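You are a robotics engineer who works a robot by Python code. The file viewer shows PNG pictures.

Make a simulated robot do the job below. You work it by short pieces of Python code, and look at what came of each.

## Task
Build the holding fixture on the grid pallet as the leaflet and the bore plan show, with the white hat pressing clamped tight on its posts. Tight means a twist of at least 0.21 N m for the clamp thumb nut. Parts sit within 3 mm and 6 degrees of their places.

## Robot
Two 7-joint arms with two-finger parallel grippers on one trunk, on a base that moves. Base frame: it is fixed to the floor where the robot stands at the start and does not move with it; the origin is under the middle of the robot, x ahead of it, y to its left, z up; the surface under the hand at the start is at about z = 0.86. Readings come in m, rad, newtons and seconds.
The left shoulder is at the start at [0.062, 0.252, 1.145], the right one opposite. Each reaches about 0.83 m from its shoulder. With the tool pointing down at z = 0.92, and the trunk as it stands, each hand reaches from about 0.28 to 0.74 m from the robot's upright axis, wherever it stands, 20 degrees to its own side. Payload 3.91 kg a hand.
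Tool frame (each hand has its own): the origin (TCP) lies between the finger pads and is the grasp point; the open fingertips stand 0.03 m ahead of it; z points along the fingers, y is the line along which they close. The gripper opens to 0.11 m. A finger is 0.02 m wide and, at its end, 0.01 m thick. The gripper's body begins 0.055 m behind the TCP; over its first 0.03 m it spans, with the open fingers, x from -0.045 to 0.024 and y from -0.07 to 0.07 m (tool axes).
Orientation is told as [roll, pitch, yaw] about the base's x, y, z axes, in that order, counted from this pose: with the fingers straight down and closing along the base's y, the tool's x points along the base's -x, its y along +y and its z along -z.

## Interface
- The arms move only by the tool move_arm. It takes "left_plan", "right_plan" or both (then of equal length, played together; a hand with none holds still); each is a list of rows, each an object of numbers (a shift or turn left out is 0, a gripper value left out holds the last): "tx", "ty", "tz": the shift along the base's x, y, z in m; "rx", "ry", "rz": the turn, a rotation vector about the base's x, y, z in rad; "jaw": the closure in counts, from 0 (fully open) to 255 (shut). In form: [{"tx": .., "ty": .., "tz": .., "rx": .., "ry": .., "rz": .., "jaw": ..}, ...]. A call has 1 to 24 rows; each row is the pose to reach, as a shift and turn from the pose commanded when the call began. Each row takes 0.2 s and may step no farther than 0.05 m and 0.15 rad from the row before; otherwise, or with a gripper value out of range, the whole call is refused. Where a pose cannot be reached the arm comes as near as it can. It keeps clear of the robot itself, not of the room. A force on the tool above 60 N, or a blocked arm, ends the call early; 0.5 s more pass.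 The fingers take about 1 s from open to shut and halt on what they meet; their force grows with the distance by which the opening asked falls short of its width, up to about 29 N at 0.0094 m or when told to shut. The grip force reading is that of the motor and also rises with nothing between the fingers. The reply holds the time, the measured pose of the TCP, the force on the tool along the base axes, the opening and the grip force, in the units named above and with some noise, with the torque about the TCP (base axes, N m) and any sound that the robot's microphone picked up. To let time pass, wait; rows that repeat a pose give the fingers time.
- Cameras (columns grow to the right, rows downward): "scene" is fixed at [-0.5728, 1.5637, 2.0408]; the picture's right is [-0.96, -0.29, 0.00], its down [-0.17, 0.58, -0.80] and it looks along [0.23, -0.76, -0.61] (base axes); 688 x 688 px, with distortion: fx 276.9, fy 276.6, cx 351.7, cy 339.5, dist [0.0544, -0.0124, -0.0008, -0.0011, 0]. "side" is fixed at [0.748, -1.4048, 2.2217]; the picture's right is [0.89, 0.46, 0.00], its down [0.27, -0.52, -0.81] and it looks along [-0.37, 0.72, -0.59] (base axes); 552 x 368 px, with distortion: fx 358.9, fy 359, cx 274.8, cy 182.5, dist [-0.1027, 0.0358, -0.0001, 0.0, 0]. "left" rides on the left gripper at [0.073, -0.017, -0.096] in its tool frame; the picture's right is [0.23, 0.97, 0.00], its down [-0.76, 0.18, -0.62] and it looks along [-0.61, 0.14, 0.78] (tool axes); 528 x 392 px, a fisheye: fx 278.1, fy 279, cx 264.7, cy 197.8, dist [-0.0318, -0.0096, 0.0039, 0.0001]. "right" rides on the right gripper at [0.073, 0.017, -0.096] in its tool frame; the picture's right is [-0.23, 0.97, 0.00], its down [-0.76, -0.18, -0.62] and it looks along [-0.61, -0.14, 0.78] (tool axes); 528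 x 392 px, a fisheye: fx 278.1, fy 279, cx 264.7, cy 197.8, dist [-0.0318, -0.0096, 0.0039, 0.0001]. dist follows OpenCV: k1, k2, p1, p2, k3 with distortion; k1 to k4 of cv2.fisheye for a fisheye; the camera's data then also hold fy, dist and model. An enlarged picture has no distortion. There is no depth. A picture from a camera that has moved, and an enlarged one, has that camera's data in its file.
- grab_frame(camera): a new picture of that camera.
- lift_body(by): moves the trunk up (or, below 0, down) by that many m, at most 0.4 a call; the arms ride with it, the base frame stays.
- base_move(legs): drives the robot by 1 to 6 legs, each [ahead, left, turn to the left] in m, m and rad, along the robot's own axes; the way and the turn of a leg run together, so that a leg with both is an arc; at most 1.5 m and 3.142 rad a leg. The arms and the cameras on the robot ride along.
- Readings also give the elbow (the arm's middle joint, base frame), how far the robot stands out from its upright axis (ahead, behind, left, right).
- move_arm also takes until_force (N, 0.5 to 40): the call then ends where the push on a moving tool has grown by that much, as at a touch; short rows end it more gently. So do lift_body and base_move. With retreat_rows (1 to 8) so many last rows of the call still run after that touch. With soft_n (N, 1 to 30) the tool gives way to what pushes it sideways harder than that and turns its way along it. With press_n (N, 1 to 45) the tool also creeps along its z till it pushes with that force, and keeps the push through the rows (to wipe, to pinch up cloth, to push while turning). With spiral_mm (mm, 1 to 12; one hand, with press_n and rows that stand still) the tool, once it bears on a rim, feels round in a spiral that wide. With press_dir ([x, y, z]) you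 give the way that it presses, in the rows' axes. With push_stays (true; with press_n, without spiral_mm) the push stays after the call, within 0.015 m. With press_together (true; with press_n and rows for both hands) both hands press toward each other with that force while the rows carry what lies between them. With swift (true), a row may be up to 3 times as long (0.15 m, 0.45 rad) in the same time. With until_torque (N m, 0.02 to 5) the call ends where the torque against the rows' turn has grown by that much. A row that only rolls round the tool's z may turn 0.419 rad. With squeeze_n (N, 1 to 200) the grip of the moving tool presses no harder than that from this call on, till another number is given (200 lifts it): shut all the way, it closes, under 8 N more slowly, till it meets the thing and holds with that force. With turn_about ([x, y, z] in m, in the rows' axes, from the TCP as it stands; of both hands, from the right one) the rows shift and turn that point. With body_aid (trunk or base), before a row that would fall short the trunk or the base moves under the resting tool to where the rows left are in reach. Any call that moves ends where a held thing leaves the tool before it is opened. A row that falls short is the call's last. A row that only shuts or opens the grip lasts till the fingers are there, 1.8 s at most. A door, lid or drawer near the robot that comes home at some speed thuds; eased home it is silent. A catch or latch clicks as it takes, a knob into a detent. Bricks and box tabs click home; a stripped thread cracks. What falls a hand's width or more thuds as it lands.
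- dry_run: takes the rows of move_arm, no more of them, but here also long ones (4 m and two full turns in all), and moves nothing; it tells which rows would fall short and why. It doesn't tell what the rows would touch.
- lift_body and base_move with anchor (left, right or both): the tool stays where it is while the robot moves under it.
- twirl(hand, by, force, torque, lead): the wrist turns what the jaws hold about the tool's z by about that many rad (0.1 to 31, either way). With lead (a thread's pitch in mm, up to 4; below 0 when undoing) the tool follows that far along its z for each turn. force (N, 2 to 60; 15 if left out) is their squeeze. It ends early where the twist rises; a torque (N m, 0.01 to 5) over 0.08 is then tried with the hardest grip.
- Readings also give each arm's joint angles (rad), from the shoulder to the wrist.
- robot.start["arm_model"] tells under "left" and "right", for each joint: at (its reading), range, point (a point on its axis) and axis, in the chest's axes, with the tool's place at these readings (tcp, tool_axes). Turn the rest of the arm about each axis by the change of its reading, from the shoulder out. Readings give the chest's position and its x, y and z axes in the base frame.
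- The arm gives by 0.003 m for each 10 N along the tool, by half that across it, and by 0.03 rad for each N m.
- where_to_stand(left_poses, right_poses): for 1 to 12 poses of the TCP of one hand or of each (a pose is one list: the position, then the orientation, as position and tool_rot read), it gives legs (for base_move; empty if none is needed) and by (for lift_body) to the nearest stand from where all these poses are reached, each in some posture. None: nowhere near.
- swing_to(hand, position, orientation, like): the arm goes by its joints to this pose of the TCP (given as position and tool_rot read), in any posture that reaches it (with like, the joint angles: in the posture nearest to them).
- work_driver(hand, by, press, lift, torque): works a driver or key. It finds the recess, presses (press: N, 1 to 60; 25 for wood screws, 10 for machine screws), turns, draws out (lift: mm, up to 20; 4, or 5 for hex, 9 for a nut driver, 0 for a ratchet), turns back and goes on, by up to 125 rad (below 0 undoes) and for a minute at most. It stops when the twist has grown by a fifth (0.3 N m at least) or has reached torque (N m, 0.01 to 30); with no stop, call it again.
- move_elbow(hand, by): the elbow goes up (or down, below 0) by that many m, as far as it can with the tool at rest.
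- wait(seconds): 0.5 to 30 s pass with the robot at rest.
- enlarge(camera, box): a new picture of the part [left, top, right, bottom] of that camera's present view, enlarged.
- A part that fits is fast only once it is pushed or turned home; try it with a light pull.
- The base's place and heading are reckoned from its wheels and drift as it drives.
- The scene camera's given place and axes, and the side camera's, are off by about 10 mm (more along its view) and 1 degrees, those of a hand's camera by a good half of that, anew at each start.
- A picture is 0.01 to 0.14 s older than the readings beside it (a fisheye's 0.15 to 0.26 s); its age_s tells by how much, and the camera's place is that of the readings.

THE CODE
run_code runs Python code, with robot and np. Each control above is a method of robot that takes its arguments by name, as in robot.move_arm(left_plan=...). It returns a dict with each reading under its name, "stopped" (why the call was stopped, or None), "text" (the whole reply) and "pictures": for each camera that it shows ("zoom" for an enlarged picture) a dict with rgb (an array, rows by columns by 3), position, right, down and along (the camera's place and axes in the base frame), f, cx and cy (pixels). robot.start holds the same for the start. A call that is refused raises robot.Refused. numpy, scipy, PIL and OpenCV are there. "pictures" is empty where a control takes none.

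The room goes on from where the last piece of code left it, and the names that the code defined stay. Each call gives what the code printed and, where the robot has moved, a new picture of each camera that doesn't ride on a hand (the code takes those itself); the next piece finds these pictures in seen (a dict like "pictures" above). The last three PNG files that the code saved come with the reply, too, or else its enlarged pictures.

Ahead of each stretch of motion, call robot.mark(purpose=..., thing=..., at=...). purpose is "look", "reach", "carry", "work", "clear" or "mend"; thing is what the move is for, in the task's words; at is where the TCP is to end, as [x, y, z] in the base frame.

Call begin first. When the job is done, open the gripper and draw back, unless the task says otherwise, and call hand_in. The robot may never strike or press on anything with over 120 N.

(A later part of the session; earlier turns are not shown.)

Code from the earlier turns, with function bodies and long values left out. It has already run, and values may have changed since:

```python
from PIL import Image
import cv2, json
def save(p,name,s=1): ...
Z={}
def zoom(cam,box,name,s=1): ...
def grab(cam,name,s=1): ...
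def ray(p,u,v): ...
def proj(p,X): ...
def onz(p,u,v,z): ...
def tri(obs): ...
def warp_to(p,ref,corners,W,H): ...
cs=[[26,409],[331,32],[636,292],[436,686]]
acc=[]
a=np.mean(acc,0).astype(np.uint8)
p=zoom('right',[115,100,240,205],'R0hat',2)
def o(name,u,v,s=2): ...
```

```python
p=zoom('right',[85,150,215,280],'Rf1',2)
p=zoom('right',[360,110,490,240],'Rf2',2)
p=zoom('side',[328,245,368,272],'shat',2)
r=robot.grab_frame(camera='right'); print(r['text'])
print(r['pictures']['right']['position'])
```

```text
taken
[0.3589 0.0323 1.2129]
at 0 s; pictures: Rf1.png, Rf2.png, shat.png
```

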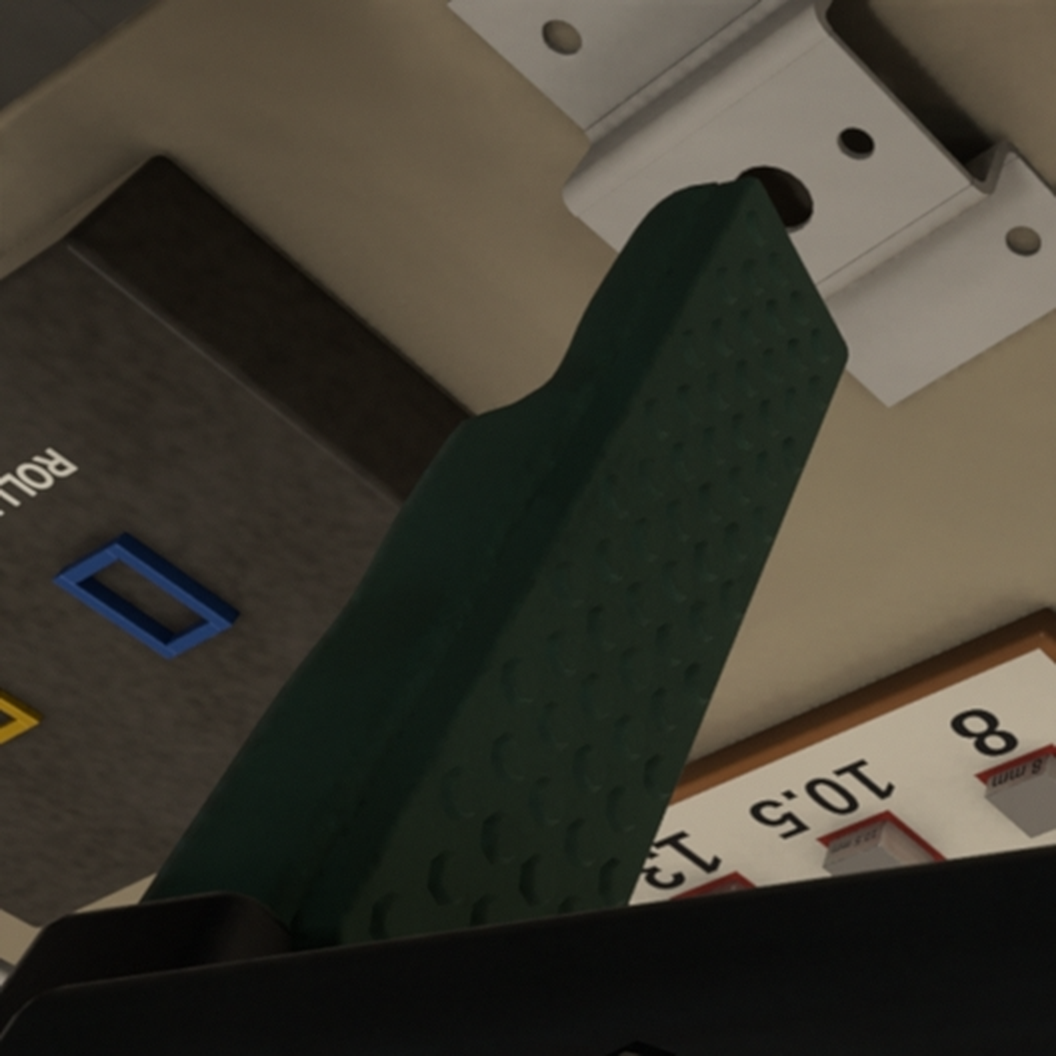

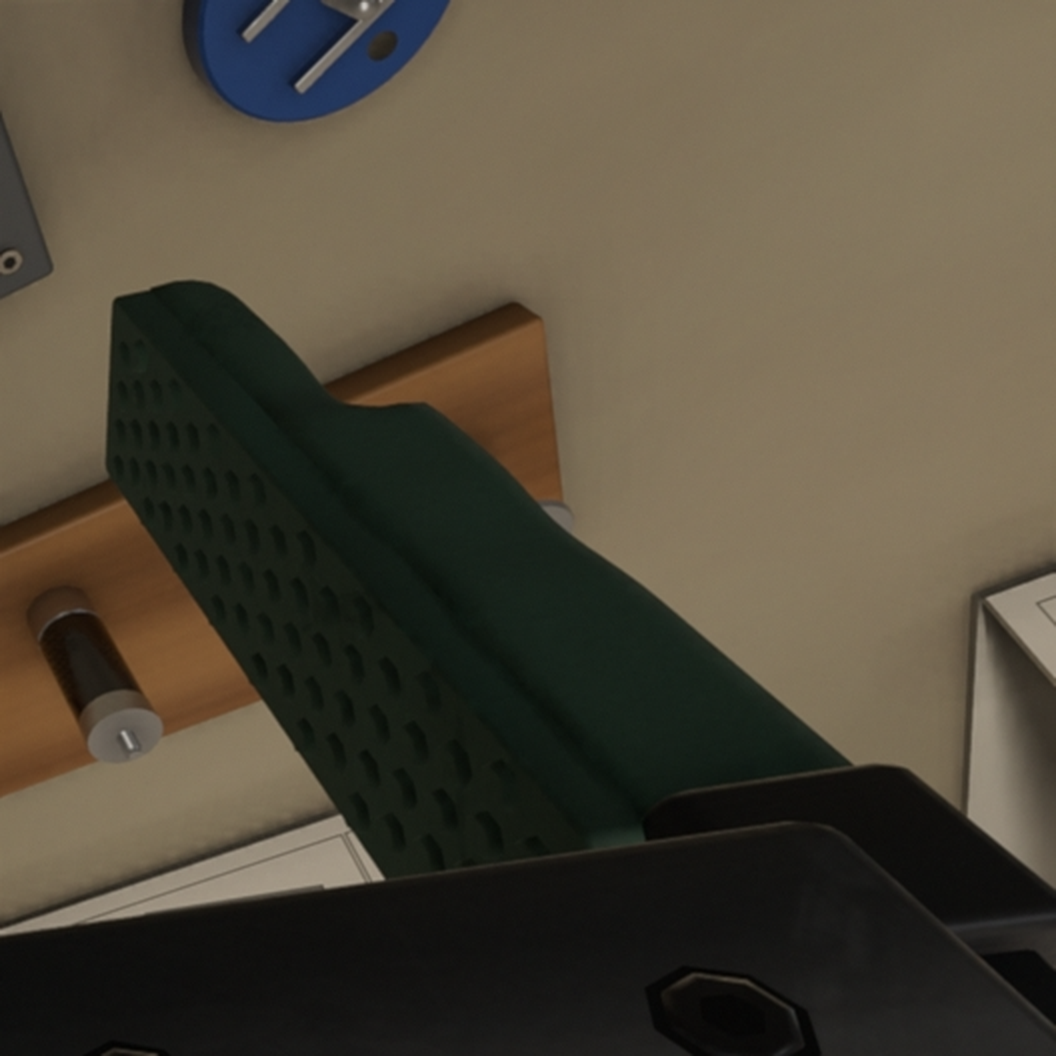

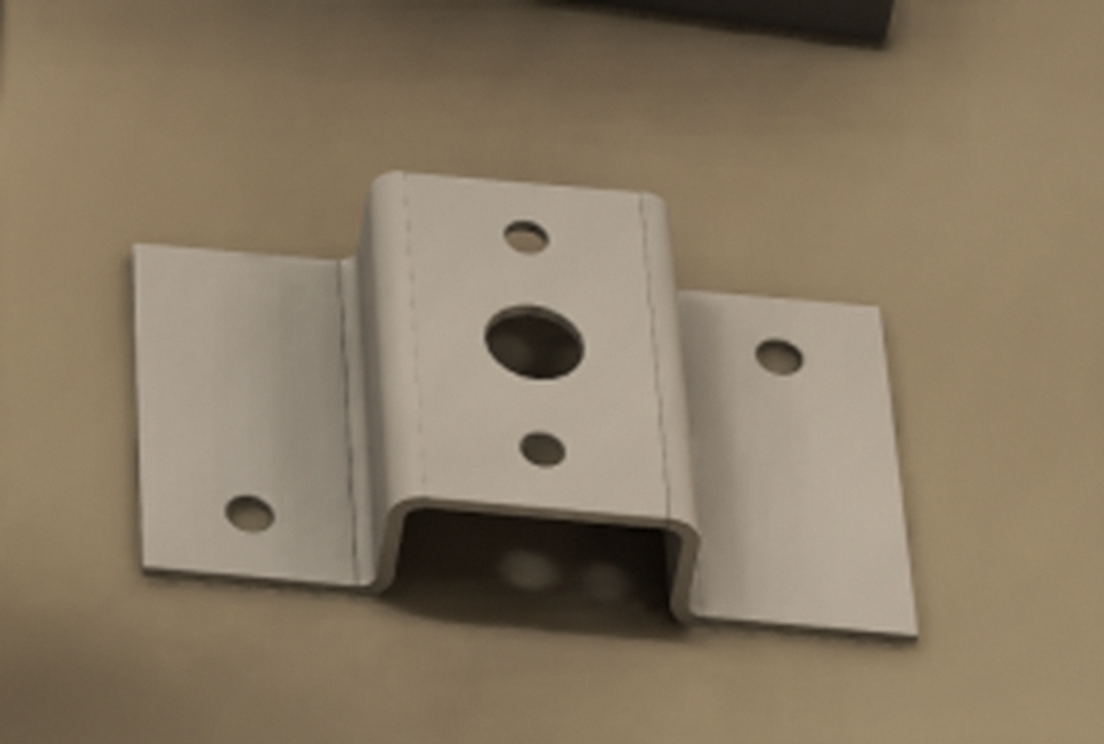

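```python
from scipy.spatial.transform import Rotation as Rot
from scipy.optimize import least_squares
R0=np.diag([-1.,1,-1])
def Rtool(rpy): return Rot.from_euler('xyz',rpy).as_matrix()@R0
S=dict(robot.start)
def Rc(p): 
    R=np.stack([p['right'],p['down'],p['along']],1); U,_,V=np.linalg.svd(R); return U@V
for h,n in (('left','L0'),('right','R0')):
    Rt=Rtool(S[h+'_tool_rot']); p=Z[n]
    print(Rt.T@(p['position']-S[h+'_position'])); print((Rt.T@Rc(p)).T)
def intool(p,h,S):
    Rt=Rtool(S[h+'_tool_rot']); q=dict(p)
    q['position']=Rt.T@(p['position']-S[h+'_position'])
    for k in('right','down','along'): q[k]=Rt.T@p[k]
    return q
def onplane(p,u,v,n,c):
    d=ray(p,u,v)[0]; n=np.array(n,float); return p['position']+d*(c-p['position']@n)/(d@n)
for n,y,pts in (('Rf1',-.055,[(757,175),(851,353),(632,900),(345,925),(740,630),(560,530)]),('Rf2',.055,[(113,297),(106,470),(385,878),(585,840)])):
    for u,v in pts:
        p,a,b=o(n,u,v); print(n,onplane(intool(p,'right',S),a,b,[0,1,0],y))
p=zoom('left',[45,115,175,255],'Lf1',2)
p=zoom('left',[330,160,460,295],'Lf2',2)
```

```text
[ 0.073  -0.0187 -0.096 ]
[[ 0.2268  0.9739 -0.0013]
 [-0.7622  0.1767 -0.6228]
 [-0.6063  0.1423  0.7824]]
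[ 0.0717  0.0177 -0.0958]
[[-0.2235  0.9747  0.0016]
 [-0.7621 -0.1738 -0.6237]
 [-0.6076 -0.1406  0.7817]]
Rf1 [ 0.0048 -0.055   0.0383]
Rf1 [-0.0163 -0.055   0.0384]
Rf1 [-0.0159 -0.055  -0.0253]
Rf1 [ 0.0054 -0.055  -0.0413]
Rf1 [-0.0161 -0.055   0.0006]
Rf1 [ 0.0053 -0.055  -0.0097]
Rf2 [0.0199 0.055  0.0089]
Rf2 [0.0036 0.055  0.0085]
Rf2 [ 0.0032  0.055  -0.0408]
Rf2 [ 0.0193  0.055  -0.0532]
at 0 s; pictures: Lf1.png, Lf2.png
```

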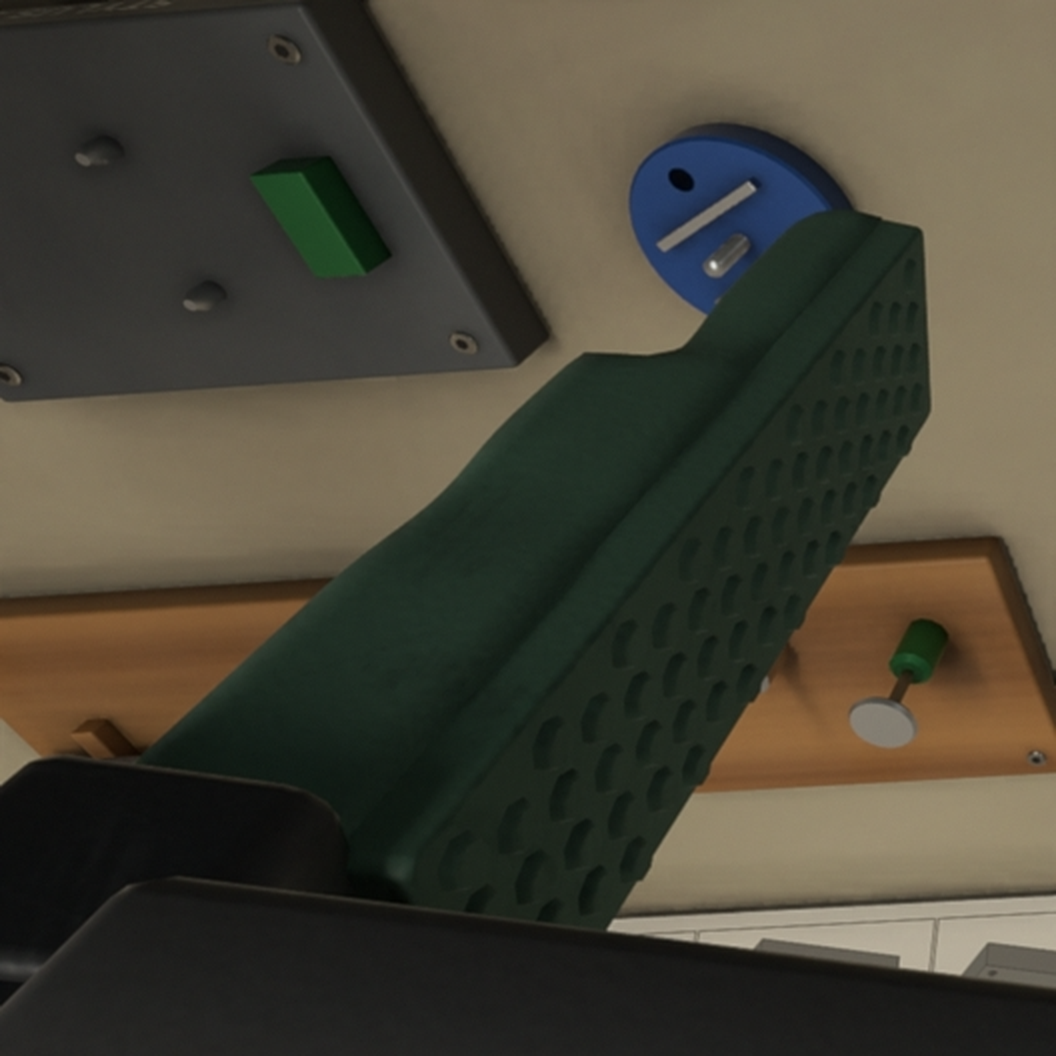

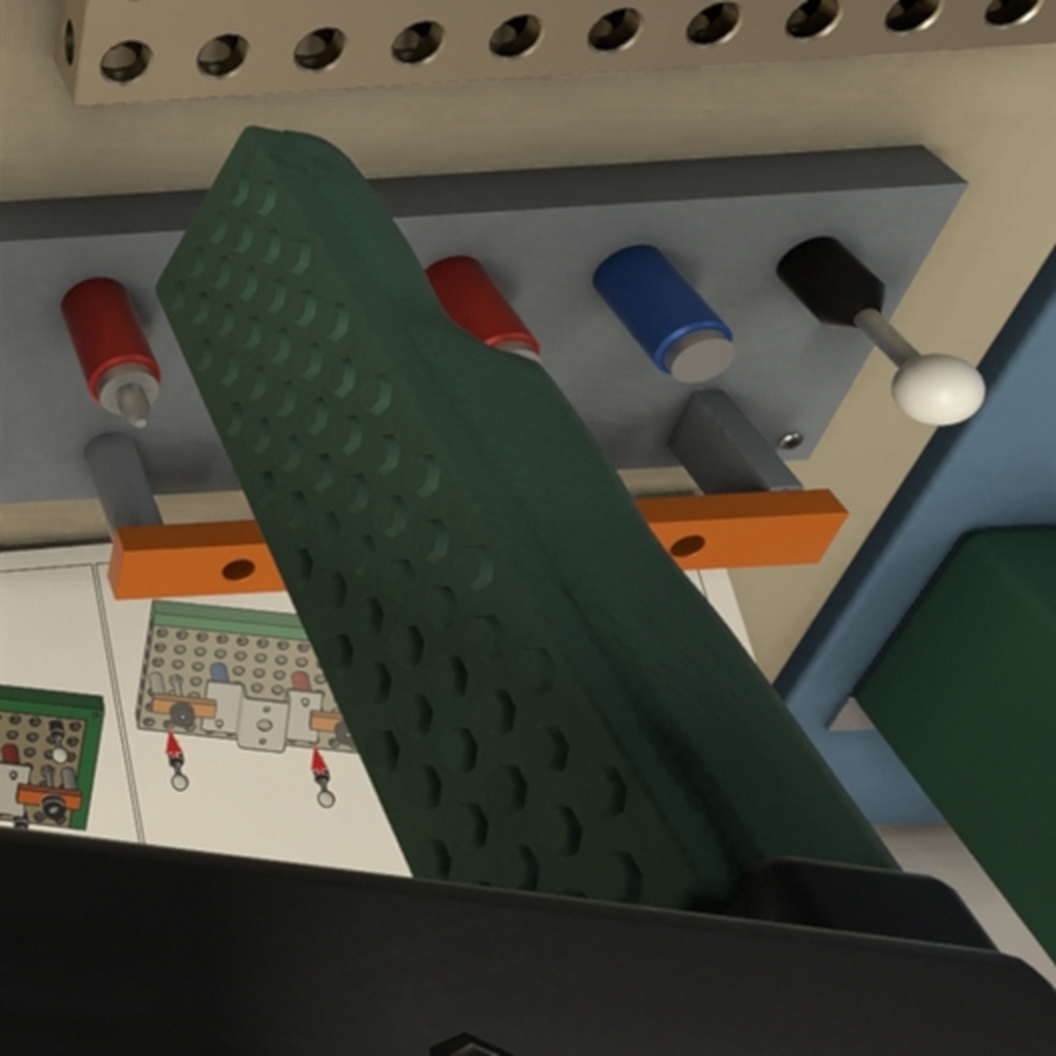

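```python
def camray(p,u,v):
    return Rc(p).T@ray(p,u,v)[0]
NOM={}
for h,s in(('left',1),('right',-1)):
    R=np.array([[s*0.226,0.974,0],[-0.762,s*0.176,-0.623],[-0.607,s*0.141,0.782]]).T
    U,_,V=np.linalg.svd(R); NOM[h]=(U@V,np.array([0.073,-s*0.017,-0.096]))
FE={'right':dict(c=[('Rf1',757,175,1,-1),('Rf1',851,353,-1,-1),('Rf2',113,297,1,1),('Rf2',106,470,-1,1)],
                 e=[('Rf1',632,900,-1,-1),('Rf1',740,630,-1,-1),('Rf1',345,925,1,-1),('Rf2',385,878,-1,1),('Rf2',585,840,1,1)]),
    'left':dict(c=[('Lf1',923,228,1,-1),('Lf1',931,412,-1,-1),('Lf2',246,125,1,1),('Lf2',155,290,-1,1)],
                e=[('Lf1',607,928,-1,-1),('Lf1',415,865,1,-1),('Lf2',413,877,-1,1),('Lf2',283,580,-1,1),('Lf2',700,890,1,1)])}
def fres(x,h,w,zt,g=0.055):
    R=NOM[h][0]@Rot.from_rotvec(x[:3]).as_matrix(); t=NOM[h][1]+x[3:6]
    r=[]
    for n,u,v,sx,sy in FE[h]['c']:
        d=R@camray(*o(n,u,v)); P=np.array([sx*w,sy*g,zt])-t
        r+=list(np.cross(d,P/np.linalg.norm(P))/0.001)
    for n,u,v,sx,sy in FE[h]['e']:
        d=R@camray(*o(n,u,v)); P=np.array([sx*w,sy*g,zt])-t
        nn=np.cross(P,[0,0,1]);nn/=np.linalg.norm(nn); r.append(nn@d/(0.001 if sx<0 else .004))
    return r
CAL={}
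for h in FE:
    s=least_squares(lambda x:fres(x,h,x[6],0.03)+list(x[:3]/0.012)+list(x[3:6]/0.007),np.r_[np.zeros(6),0.01])
    print(h,s.x,np.round(s.fun,1)); CAL[h]=s.x[:6]
    print(np.sqrt(np.diag(np.linalg.inv(s.jac.T@s.jac))))
for yaw in (111,-69):
    a=np.radians(yaw)
    d=np.array([0.527,-0.146,0.90])-S['right_position']
    print(robot.dry_run(right_plan=[dict(tx=d[0],ty=d[1],tz=d[2]+.08,rz=a),dict(tx=d[0],ty=d[1],tz=d[2],rz=a)])['text'])
```

```text
right [-0.0005 -0.0074 -0.0007 -0.0028 -0.0046  0.0037  0.0096] [ 0.1  0.   0.1 -0.1  0.  -0.1 -0.1 -0.1  0.   0.1  0.1  0.1  0.  -0.1 -0.1  0.1 -0.3 -0.  -0.6 -0.1 -0.4 -0.7  0.5]
[0.003  0.003  0.0011 0.0003 0.0004 0.0003 0.0001]
left [-0.0085  0.0067  0.0059 -0.0041  0.0007  0.01    0.0095] [-0.2  0.  -0.1 -0.1 -0.3 -0.2 -0.6 -0.2 -0.2  0.6  0.5  0.1  0.2  0.2 -0.1  0.3 -0.2 -0.7  0.6  0.5 -0.6  0.1  1.4]
[0.0027 0.0028 0.0011 0.0003 0.0004 0.0003 0.0001]
every row is in reach
every row is in reach
at 0 s; pictures: scene, side
```

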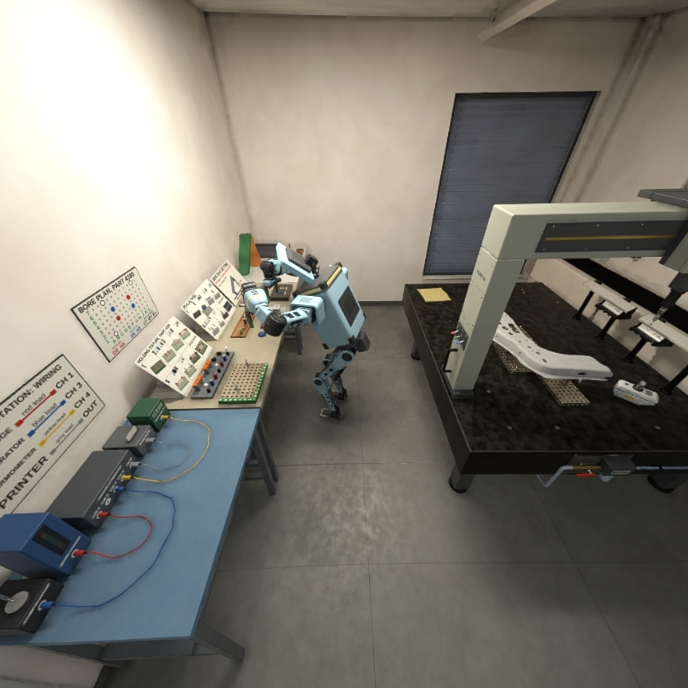

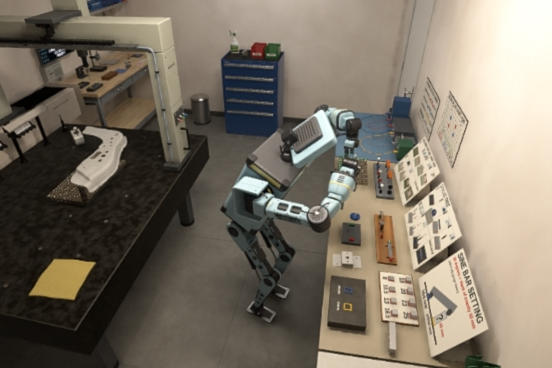

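```python
def toolpose(p,h):
    Rt=Rc(p)@NOM[h][0].T; return Rt,p['position']-Rt@NOM[h][1]
def fix(p,h,x=None,T=None):
    x=CAL[h] if x is None else x
    Rt,t=toolpose(p,h) if T is None else T
    R=Rt@NOM[h][0]@Rot.from_rotvec(x[:3]).as_matrix()
    q=dict(p); q['position']=t+Rt@(NOM[h][1]+x[3:6]); q['right'],q['down'],q['along']=R.T
    return q
def hand(n): return 'left' if n[0]=='L' else 'right'
def of(n,u,v,s=2):
    p,a,b=o(n,u,v,s); return fix(p,hand(n)),a,b
def ot(n,u,v,s=2):
    p,a,b=o(n,u,v,s); return fix(p,hand(n),T=(np.eye(3),np.zeros(3))),a,b
H=[onz(*of('R0hat',*uv),0.863) for uv in [(320,497),(841,727),(466,235),(191,461),(952,759),(690,915)]]
print(np.array(H)); print(np.linalg.norm(H[0]-H[1]),(H[0]+H[1])/2,np.linalg.norm(H[2]-H[4]),np.linalg.norm(H[3]-H[5]),np.linalg.norm(H[2]-H[3]),np.linalg.norm(H[4]-H[5]))
d=H[1]-H[0];print(np.degrees(np.arctan2(d[1],d[0]))-26.565)
G=[onz(*of('L0pal',*uv),0.88) for uv in [(596,757),(163,791),(457,988),(130,1008)]]
print(np.array(G),[np.linalg.norm(G[i]-G[j]) for i,j in((0,1),(2,3),(0,2),(1,3))])
for i,j in((0,1),(2,3),(2,0),(3,1)):
    d=G[i]-G[j];print(np.degrees(np.arctan2(d[1],d[0])))
# FK
def fk(h,q,S):
    m=robot.start['arm_model'][h]
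    R=np.eye(3);t=np.zeros(3);pts=[]
    for i in range(7):
        a=np.array(m['axis'][i]);a/=np.linalg.norm(a);p=np.array(m['point'][i])
        pts.append(R@p+t)
        Ri=Rot.from_rotvec(a*(q[i]-m['at'][i])).as_matrix()
        t=t+R@(p-Ri@p);R=R@Ri
    C=np.array(S['chest axes']).T;c=np.array(S['chest position'])
    return C@R@np.array(m['tool_axes']).T,c+C@(R@np.array(m['tcp'])+t),[c+C@p for p in pts]
print(fk('right',S['right_joint angles'],S))
zoom('side',[220,215,350,335],'feet',2)
zoom('scene',[225,330,365,510],'feet2',1.5)
```

```text
[[ 0.4902 -0.1899  0.863 ]
 [ 0.5651 -0.1081  0.863 ]
 [ 0.449  -0.1371  0.863 ]
 [ 0.4775 -0.2106  0.863 ]
 [ 0.5784 -0.0874  0.863 ]
 [ 0.6066 -0.1609  0.863 ]]
0.1108522009454743 [ 0.5277 -0.149   0.863 ] 0.13859126595460924 0.1383408810818014 0.07890242888907663 0.07868728193759429
20.977326409877787
[[0.214  0.7329 0.88  ]
 [0.2881 0.4921 0.88  ]
 [0.3585 0.777  0.88  ]
 [0.4318 0.5364 0.88  ]] [np.float64(0.25199916093318675), np.float64(0.25148822640477886), np.float64(0.15112361649879788), np.float64(0.15041839549804126)]
107.09773130970933
106.93717135610267
16.947333158647826
17.14162410098684
(array([[-1.    ,  0.0003, -0.0009],
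       [ 0.0004,  1.    ,  0.002 ],
       [ 0.0009,  0.0019, -1.    ]]), array([0.4315, 0.0152, 1.1165]), [array([ 0.0612, -0.1814,  1.1449]), array([ 0.0612, -0.2514,  1.1449]), array([ 0.1602, -0.2625,  1.15  ]), array([ 0.3938, -0.2616,  1.1746]), array([ 0.4262, -0.1744,  1.2183]), array([0.4317, 0.0149, 1.3065]), array([0.4317, 0.015 , 1.2515])])
at 0 s; pictures: feet.png, feet2.png
```

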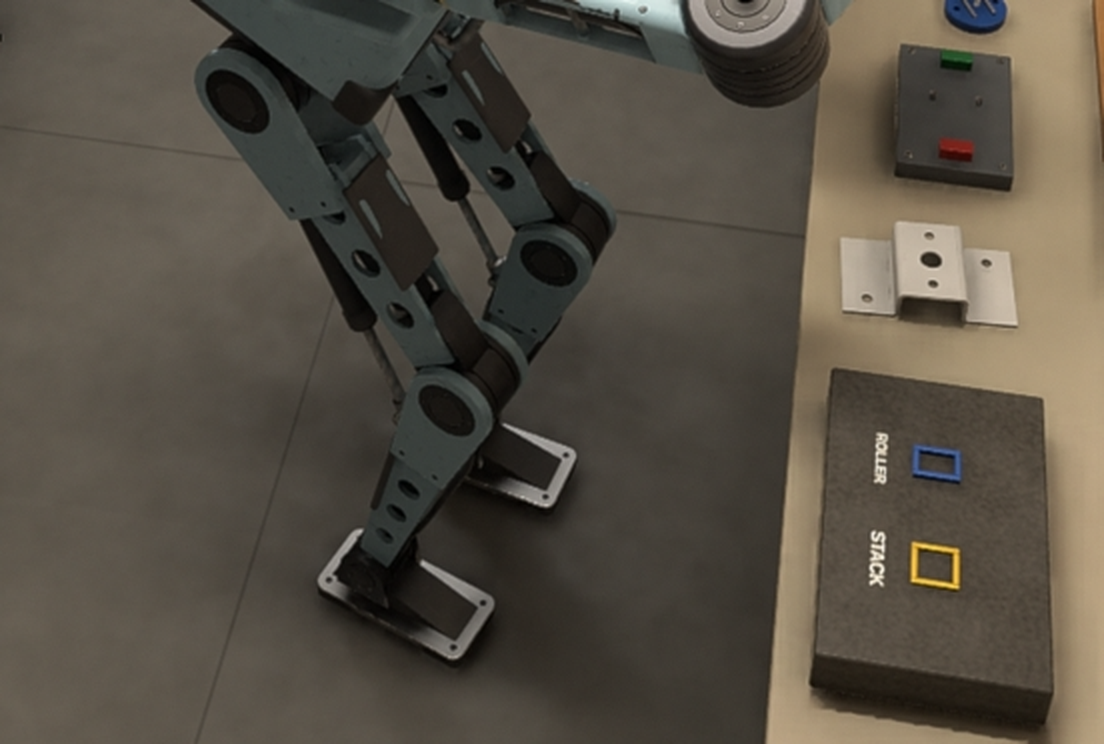

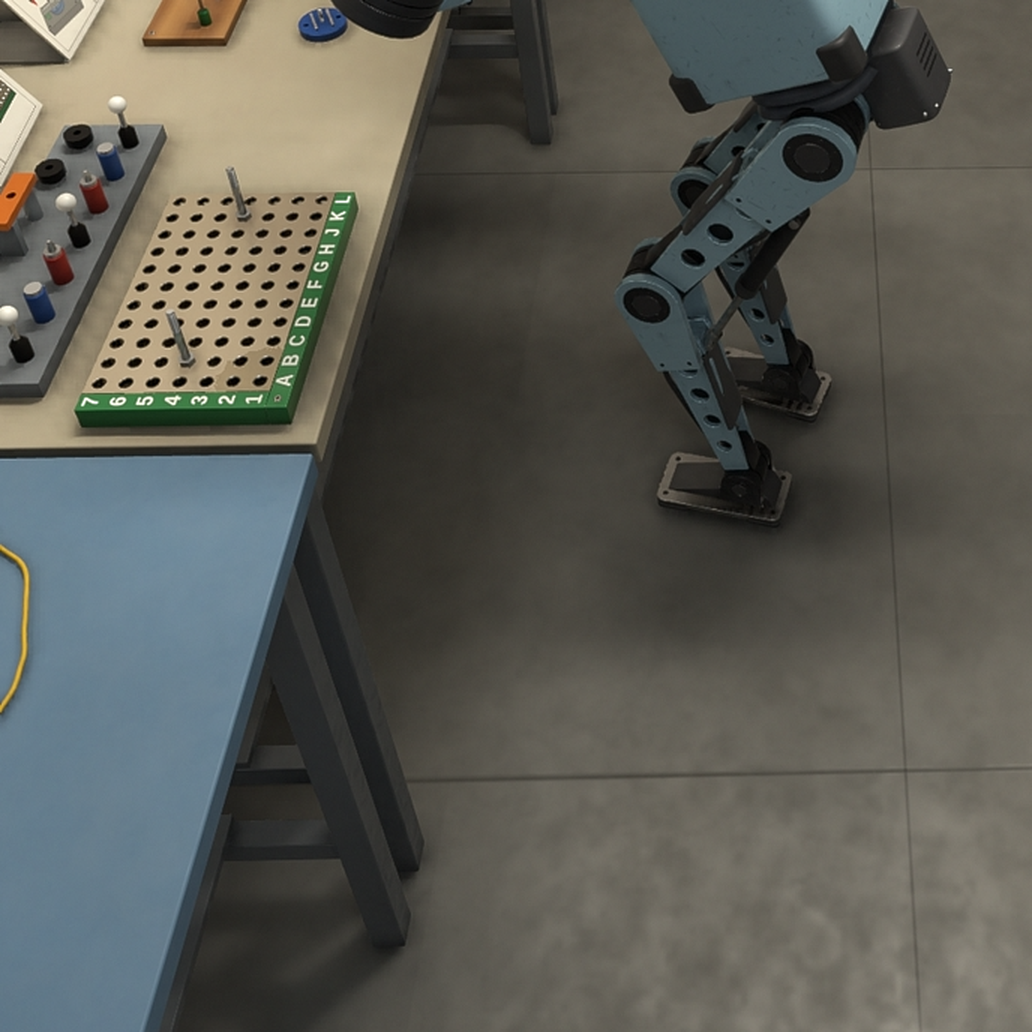

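```python
def upd(r):
    for k,v in r.items():
        if k not in('pictures',): S[k]=v
    return r
def pos(h): return np.array(S[h+'_position'],float)
def Rh(h): return Rtool(S[h+'_tool_rot'])
def jaw(g): return float(np.clip(round(255*(1-g/0.11)),0,255))
def Ry(yaw): return Rtool([0,0,yaw])
def path(P,rad=0.04):
    P=[np.array(p,float) for p in P]; out=[P[0]]
    for i in range(1,len(P)-1):
        a,b,c=P[i-1],P[i],P[i+1]
        la,lc=np.linalg.norm(a-b),np.linalg.norm(c-b)
        ra=min(rad,la*.5);rc=min(rad,lc*.5)
        p0=b+(a-b)/max(la,1e-9)*ra;p2=b+(c-b)/max(lc,1e-9)*rc
        for t in np.linspace(0,1,12): out.append((1-t)**2*p0+2*t*(1-t)*b+t*t*p2)
    out.append(P[-1]); out=np.array(out)
    s=np.r_[0,np.cumsum(np.linalg.norm(np.diff(out,axis=0),axis=1))]
    return out,s
def ease(t,a=0.25):
    v=1/(1-a)
    return np.where(t<a,v*t*t/(2*a),np.where(t>1-a,1-v*(1-t)**2/(2*a),v*(t-a/2)))
def rows(h,W,R=None,gap=None,step=0.04,rad=0.04,rv=None,rspan=(0,1),gspan=(0,1),nmin=2,p0=None,rstep=0.14):
    p0=pos(h) if p0 is None else p0
    pts,s=path([p0]+list(W),rad); L=s[-1]
    if rv is None: rv=np.zeros(3) if R is None else Rot.from_matrix(R@Rh(h).T).as_rotvec()
    g0=S[h+'_finger_gap']
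    for n in range(nmin,80):
        t=np.arange(n+1)/n; f=ease(t)
        X=np.stack([np.interp(f*L,s,pts[:,k]) for k in range(3)],1)-p0
        fr=ease(np.clip((t-rspan[0])/(rspan[1]-rspan[0]),0,1),0.12)
        if np.linalg.norm(np.diff(X,axis=0),axis=1).max()<=step and np.diff(fr).max()*np.linalg.norm(rv)<=rstep: break
    out=[]
    for i in range(1,n+1):
        r=dict(zip(('tx','ty','tz','rx','ry','rz'),map(float,np.r_[X[i],rv*fr[i]])))
        if gap is not None:
            fg=np.clip((t[i]-gspan[0])/(gspan[1]-gspan[0]),0,1)
            if fg>0: r['jaw']=jaw(g0+(gap-g0)*fg)
        out.append(r)
    return out
def rep(h,r=None):
    print(h,'t',S['time'],'p',S[h+'_position'],'rot',S[h+'_tool_rot'],'F',S[h+'_wrist_force'],'T',S[h+'_ft_torque'],'gap',S[h+'_finger_gap'],'gf',S[h+'_gripper_force'],'stop',S['stopped'])
def mv(h,rw,**kw):
    r=upd(robot.move_arm(**{h+'_plan':rw},**kw)); rep(h)
    known=('time','left_','right_','trunk','robot x','stands','chest')
    ex=[l for l in r['text'].split('\n') if l.strip() and not l.startswith(known)]
    if ex: print('   ',ex)
    return r
hatyaw=np.radians(21-90)
tgt=[0.528,-0.149,0.965]
rw=rows('right',[[0.528,-0.149,1.03],tgt],Ry(hatyaw),gap=0.078,rspan=(0,.9)); print(len(rw))
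robot.mark(purpose='reach',thing='white hat pressing',at=[0.528,-0.149,0.897])
r=mv('right',rw); print(r['text']); print(r['pictures'].keys())
p=grab('right','R1',2); print(toolpose(p,'right'))
```

```text
11
right t 2.7 p [0.5299, -0.1494, 0.9645] rot [0.004, 0.0, -1.201] F [-0.1, 0.5, -0.5] T [-0.02, 0.04, -0.02] gap 0.078 gf 0.0 stop None
    ["right joints allow a turn about the tool's z of: [0.698, -5.236]"]
time: 2.7
left_position: [0.3327, 0.3791, 1.1461]
left_tool_rot: [-0.001, -0.001, 0.002]
left_wrist_force: [-0.8, 0.6, 1.3]
left_ft_torque: [0.04, 0.02, -0.01]
left_finger_gap: 0.1101
left_gripper_force: 0.0
left_joint angles: [0.391, 1.904, 0.536, 2.162, 2.115, -1.747, 0.744]
left_elbow: [0.0977, 0.564, 1.2667]
right_position: [0.5299, -0.1494, 0.9645]
right_tool_rot: [0.004, 0.0, -1.201]
right_wrist_force: [-0.1, 0.5, -0.5]
right_ft_torque: [-0.02, 0.04, -0.02]
right_finger_gap: 0.078
right_gripper_force: 0.0
right_joint angles: [2.023, 0.572, -1.548, 1.655, 1.571, -1.592, 2.283]
right_elbow: [0.3577, -0.4073, 1.1476]
right joints allow a turn about the tool's z of: [0.698, -5.236]
trunk travel left (down, up): [-0.408, 0.106]
robot x, y, heading: [-0.0005, -0.003, -0.002]
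stands out: [0.59, 0.287, 0.639, 0.473]
chest position: [0.0438, 0.0005, 1.1546]
chest axes: [[0.8997, 0.0, -0.4365], [0.0, 1.0, 0.0], [0.4365, 0.0, 0.8997]]
dict_keys([])
(array([[-0.3597,  0.933 ,  0.0056],
       [ 0.9331,  0.3597,  0.0005],
       [-0.0015,  0.0054, -1.    ]]), array([ 0.5291, -0.1505,  0.9633]))
at 3 s; pictures: scene, side, R1.png
```

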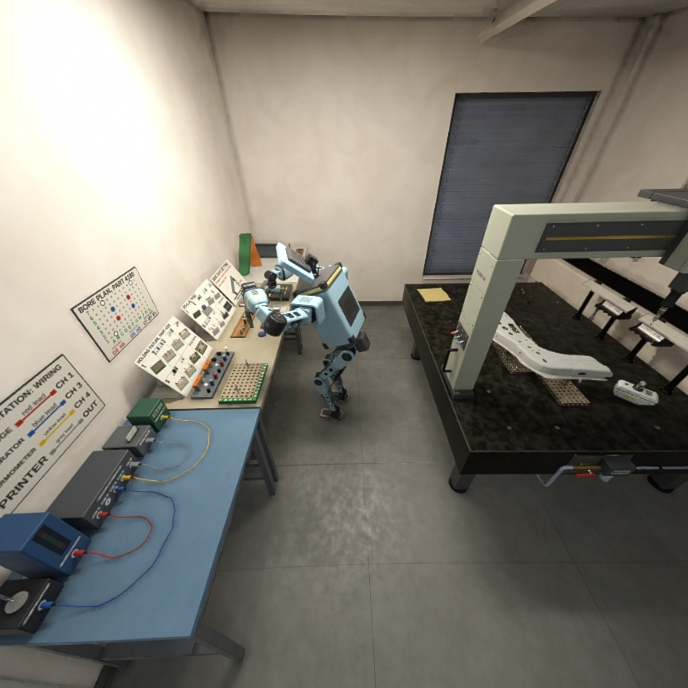

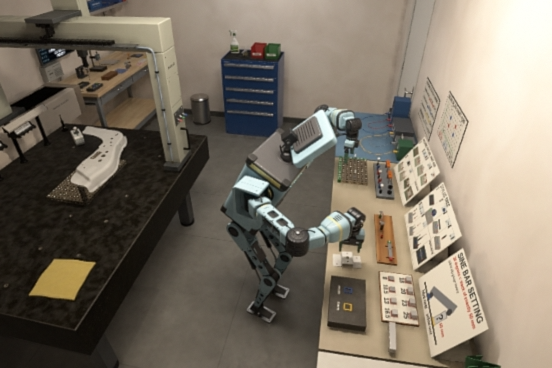

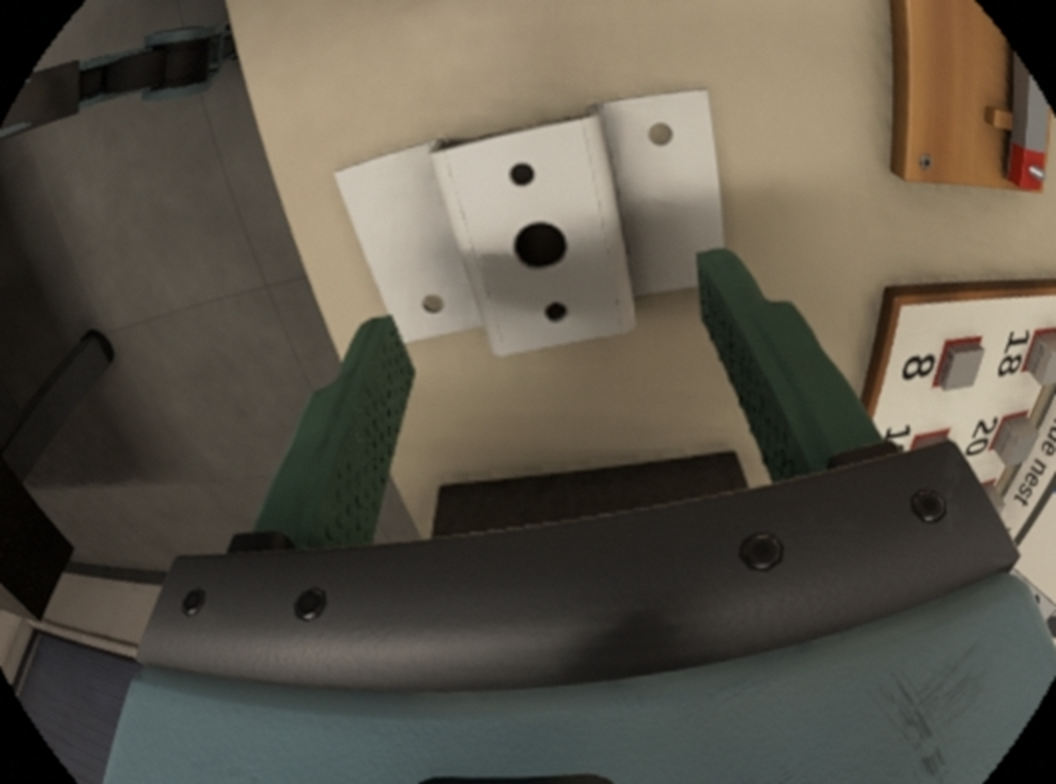

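```python
p=zoom('right',[160,30,380,200],'R1z',2)
```

```text
at 3 s; pictures: R1z.png
```

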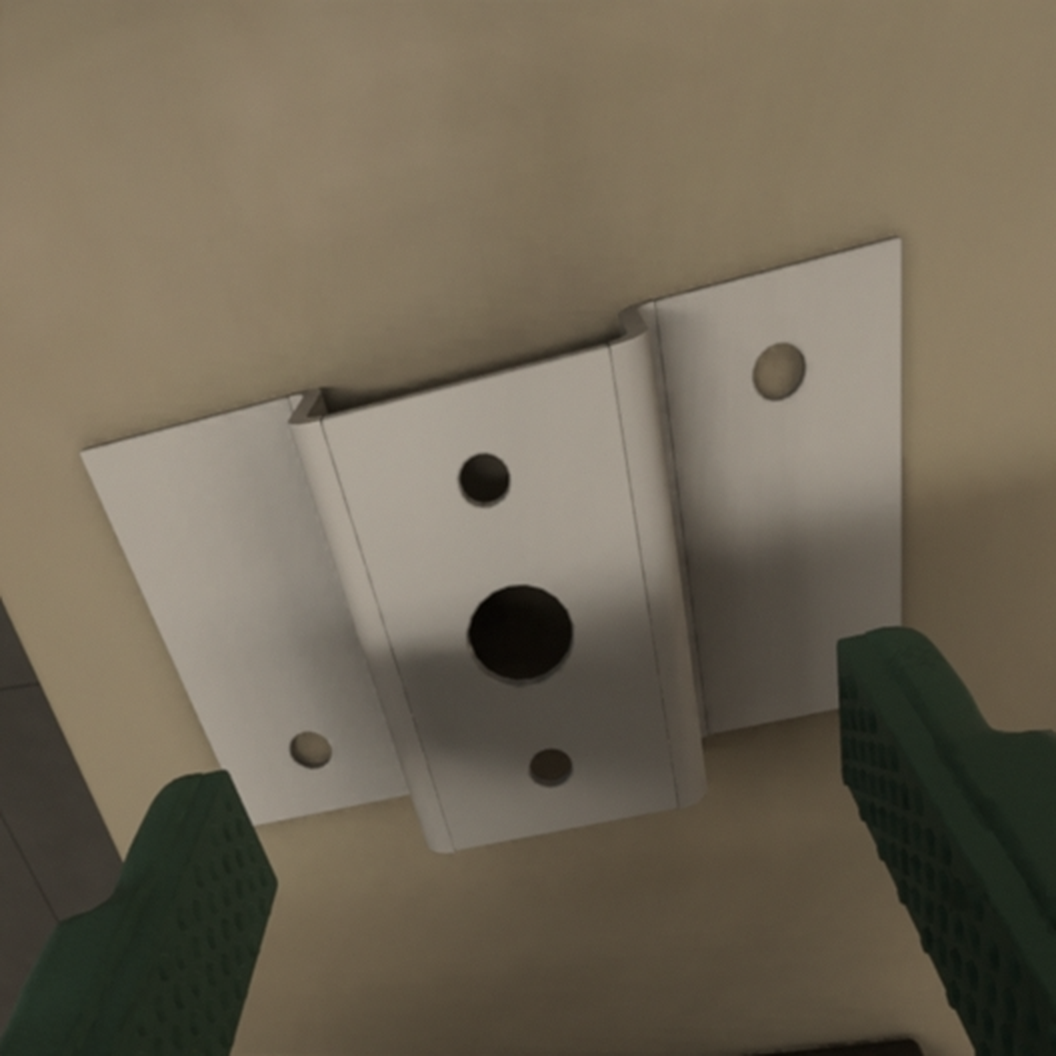

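```python
A={}
for k,a,b in (('h1',(320,497),(310.5,750)),('h2',(841,727),(779,371.5)),('c1',(466,235),(81,452)),('c2',(952,759),(901,239)),('top',(652,617),(484,479.5))):
    A[k]=tri([of('R0hat',*a),of('R1z',*b)]);print(k,A[k])
print(np.linalg.norm(A['h1'][0]-A['h2'][0]),np.linalg.norm(A['c1'][0]-A['c2'][0]))
for z in (0.858,0.86,0.862):
    a,b=onz(*of('R1z',310.5,750),z),onz(*of('R1z',779,371.5),z);d=b-a
    print(z,(a+b)/2,np.linalg.norm(d),np.degrees(np.arctan2(d[1],d[0]))-26.565,onz(*of('R1z',520.5,635),z+.025))
for u,v,y in((228,770,-.039),(279,883,-.039),(837,639,.039),(843,781,.039)):
    print(onplane(*ot('R1z',u,v),[0,0,1],0.03))
print(onz(*of('R1z',289,418),.881),onz(*of('R1z',648,331),.881))
```

```text
h1 (array([ 0.4912, -0.1923,  0.8608]), [array([-2.1,  0.7]), array([ 0.4, -2. ])])
h2 (array([ 0.5673, -0.1112,  0.8579]), [array([-2.8, -1. ]), array([ 3.1, -3.1])])
c1 (array([ 0.4499, -0.14  ,  0.8588]), [array([-2.5,  0.2]), array([ 0.7, -2.5])])
c2 (array([ 0.5814, -0.0905,  0.8564]), [array([-2.8, -1.6]), array([ 4.4, -3.3])])
top (array([ 0.5195, -0.1274,  0.885 ]), [array([-3. , -0.1]), array([ 1.8, -3.4])])
0.11130168927141783 0.14049133687807916
0.858 [ 0.5286 -0.1535  0.858 ] 0.11216936412450654 20.896509762699953 [ 0.5286 -0.1533  0.883 ]
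0.86 [ 0.5285 -0.1528  0.86  ] 0.11103419029501055 20.89650976269998 [ 0.5284 -0.1525  0.885 ]
0.862 [ 0.5283 -0.152   0.862 ] 0.10989901646551455 20.896509762700003 [ 0.5282 -0.1516  0.887 ]
[ 0.0094 -0.0393  0.03  ]
[-0.0095 -0.0393  0.03  ]
[0.0097 0.0392 0.03  ]
[-0.0106  0.0393  0.03  ]
[ 0.4888 -0.1248  0.881 ] [ 0.5401 -0.106   0.881 ]
at 3 s; pictures: none, as the robot has not moved
```

```python
h='right'
rw=rows(h,[[0.529,-0.1525,0.895]],Ry(np.radians(20.9-90)),step=0.025)
r=mv(h,rw)
p=grab('right','R2',2); print(toolpose(p,'right'))
r=mv(h,[dict(jaw=255)])
p=grab('right','R3',2); print(toolpose(p,'right'))
```

```text
right t 4.0 p [0.5293, -0.1524, 0.8946] rot [-0.005, 0.001, -1.209] F [0.1, 0.1, 0.6] T [-0.01, -0.01, 0.02] gap 0.078 gf 0.1 stop None
    ["right joints allow a turn about the tool's z of: [0.698, -5.236]"]
(array([[-0.3512,  0.9363, -0.0062],
       [ 0.9363,  0.3512, -0.0009],
       [ 0.0013, -0.0061, -1.    ]]), array([ 0.5298, -0.1522,  0.8934]))
right t 5.0 p [0.5287, -0.1518, 0.8959] rot [-0.002, -0.001, -1.208] F [-0.8, -2.4, 5.5] T [0.4, -0.18, 0.03] gap 0.056 gf 28.8 stop None
    ["right joints allow a turn about the tool's z of: [0.698, -5.236]"]
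(array([[-0.3516,  0.9361, -0.0012],
       [ 0.9361,  0.3516, -0.0001],
       [ 0.0003, -0.0011, -1.    ]]), array([ 0.5284, -0.1526,  0.896 ]))
at 5 s; pictures: scene, side, R2.png, R3.png
```

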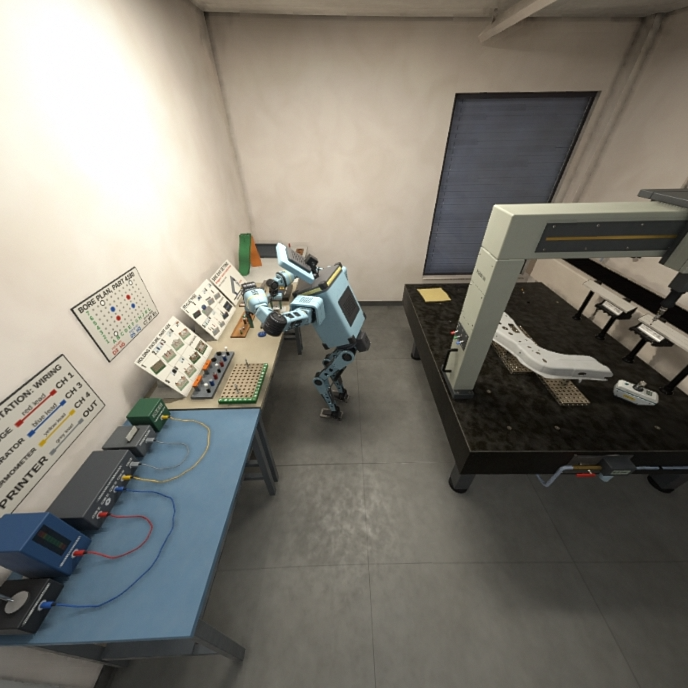

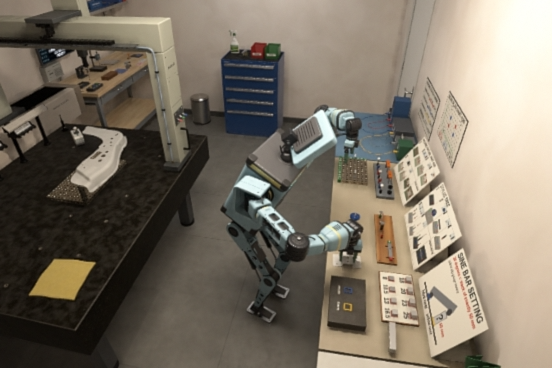

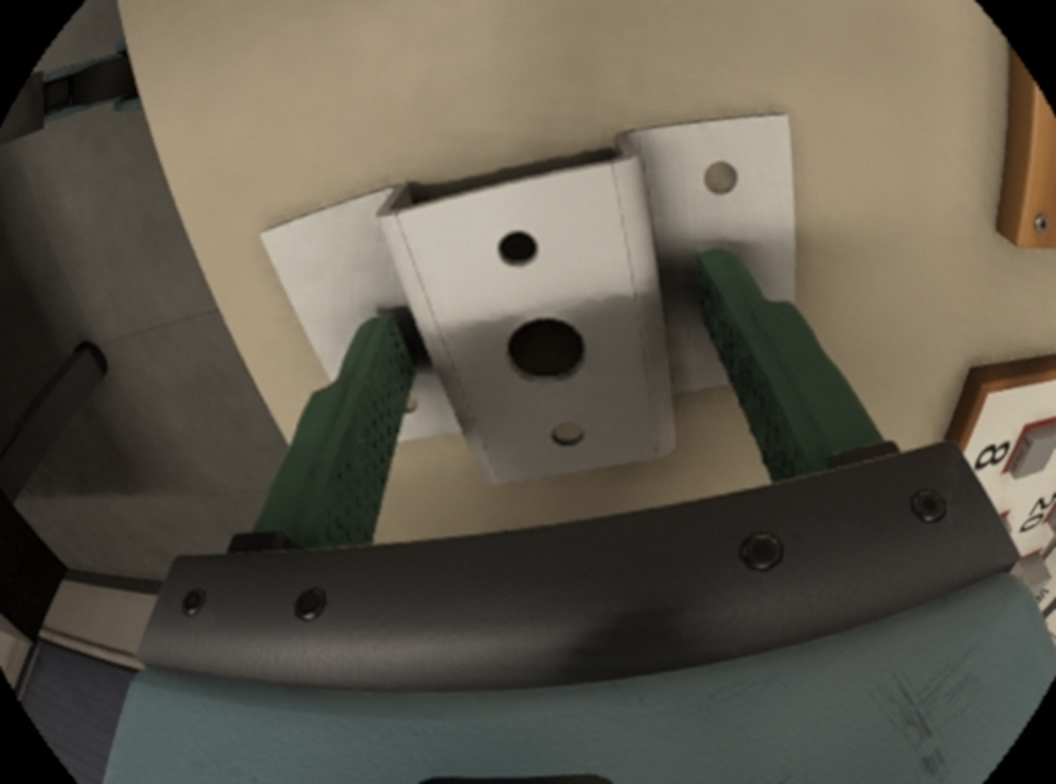

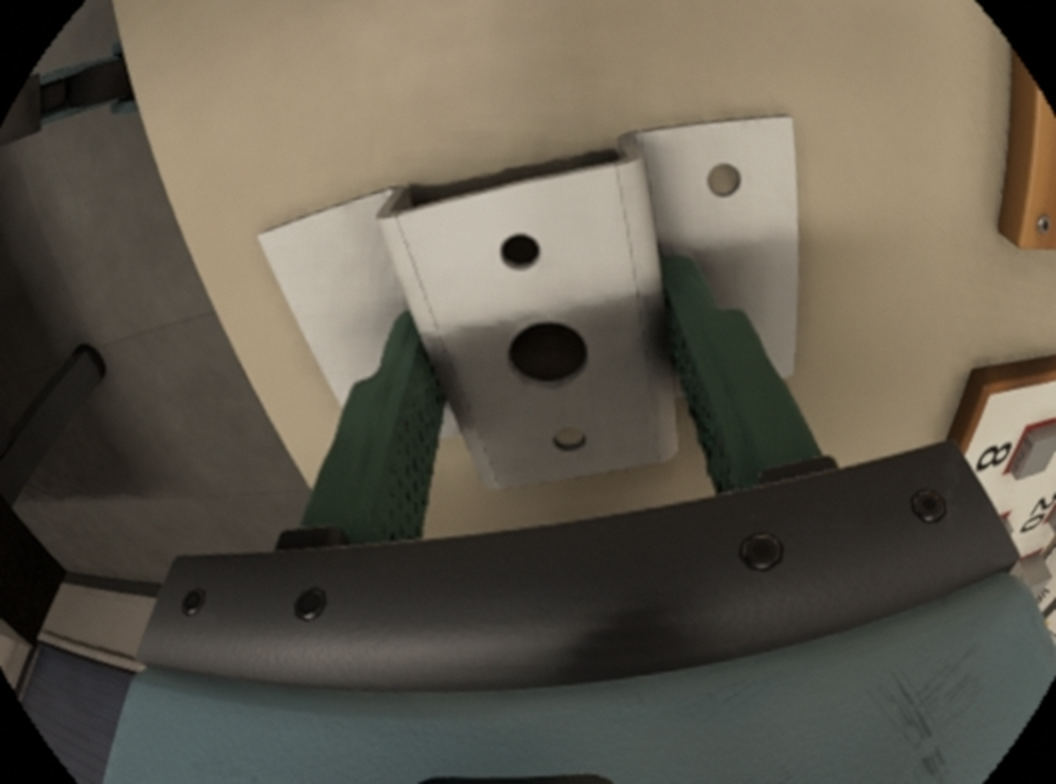

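```python
from scipy import ndimage as ndi
COLS='ABCDEFGHJKL'
def bore(n): return np.array([(int(n[1])-4)*.025,(5-COLS.index(n[0]))*.025,0])
GRID=np.array([bore(c+str(r)) for c in COLS for r in range(1,8) if c+str(r) not in('B4','K4')])
def Rz(a): return Rot.from_euler('z',a).as_matrix()
PAL=dict(o=np.array([0.3228,0.6333,0.8818]),a=np.radians(17.0))
def p2b(X): return PAL['o']+np.asarray(X,float)@Rz(PAL['a']).T
def b2p(X): return (np.asarray(X,float)-PAL['o'])@Rz(PAL['a'])
def topal(p):
    q=dict(p);q['position']=b2p(p['position']);q['right'],q['down'],q['along']=(Rz(PAL['a']).T@Rc(p)).T;return q
def pert(p,x):
    q=dict(p);q['position']=p['position']+x[3:6];q['right'],q['down'],q['along']=(Rot.from_rotvec(x[:3]).as_matrix()@Rc(p)).T;return q
def ortho(p,z,xr,yr,res=0.00025):
    xs=np.arange(xr[1],xr[0],-res);ys=np.arange(yr[1],yr[0],-res)
    X,Y=np.meshgrid(xs,ys,indexing='ij')
    uv=proj(p,np.c_[X.ravel(),Y.ravel(),np.full(X.size,z)]).reshape(*X.shape,2).astype(np.float32)
    return cv2.remap(np.asarray(p['rgb']).astype(np.uint8),uv[...,0],uv[...,1],cv2.INTER_CUBIC)
def pnp(p,X,uv,sp=0.5,sr=0.02,st=0.012):
    s=least_squares(lambda x:np.r_[((proj(pert(p,x),X)-uv)/sp).ravel(),x[:3]/sr,x[3:]/st],np.zeros(6),x_scale=0.001,loss='soft_l1',diff_step=None)
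    return pert(p,s.x),s.x,np.sqrt(np.mean((proj(pert(p,s.x),X)-uv)**2))
def sc(uv,s): return (np.array(uv,float)+.5)/s-.5
X4=np.array([bore(n) for n in('A1','L1','A7','L7')])
cS,x,e=pnp(topal(Z['pal']),X4,sc([(482,489),(554,273),(289,490),(384,274)],1));print(x,e)
cL,x,e=pnp(topal(fix(Z['L0pal'],'left')),X4,sc([(596,757),(163,791),(457,988),(130,1008)],2),sr=.003,st=.003);print(x,e)
Image.fromarray(ortho(cS,0,(-.11,.1),(-.15,.17))).save('o1.png')
Image.fromarray(ortho(cL,0,(-.11,.1),(-.15,.17))).save('o2.png')
```

```text
[ 0.004   0.0172 -0.0214  0.0127  0.0005  0.0136] 0.21839458607072496
[-0.0004 -0.0003 -0.0008 -0.0001  0.0007 -0.0004] 0.13269861331913102
at 5 s; pictures: o1.png, o2.png
```

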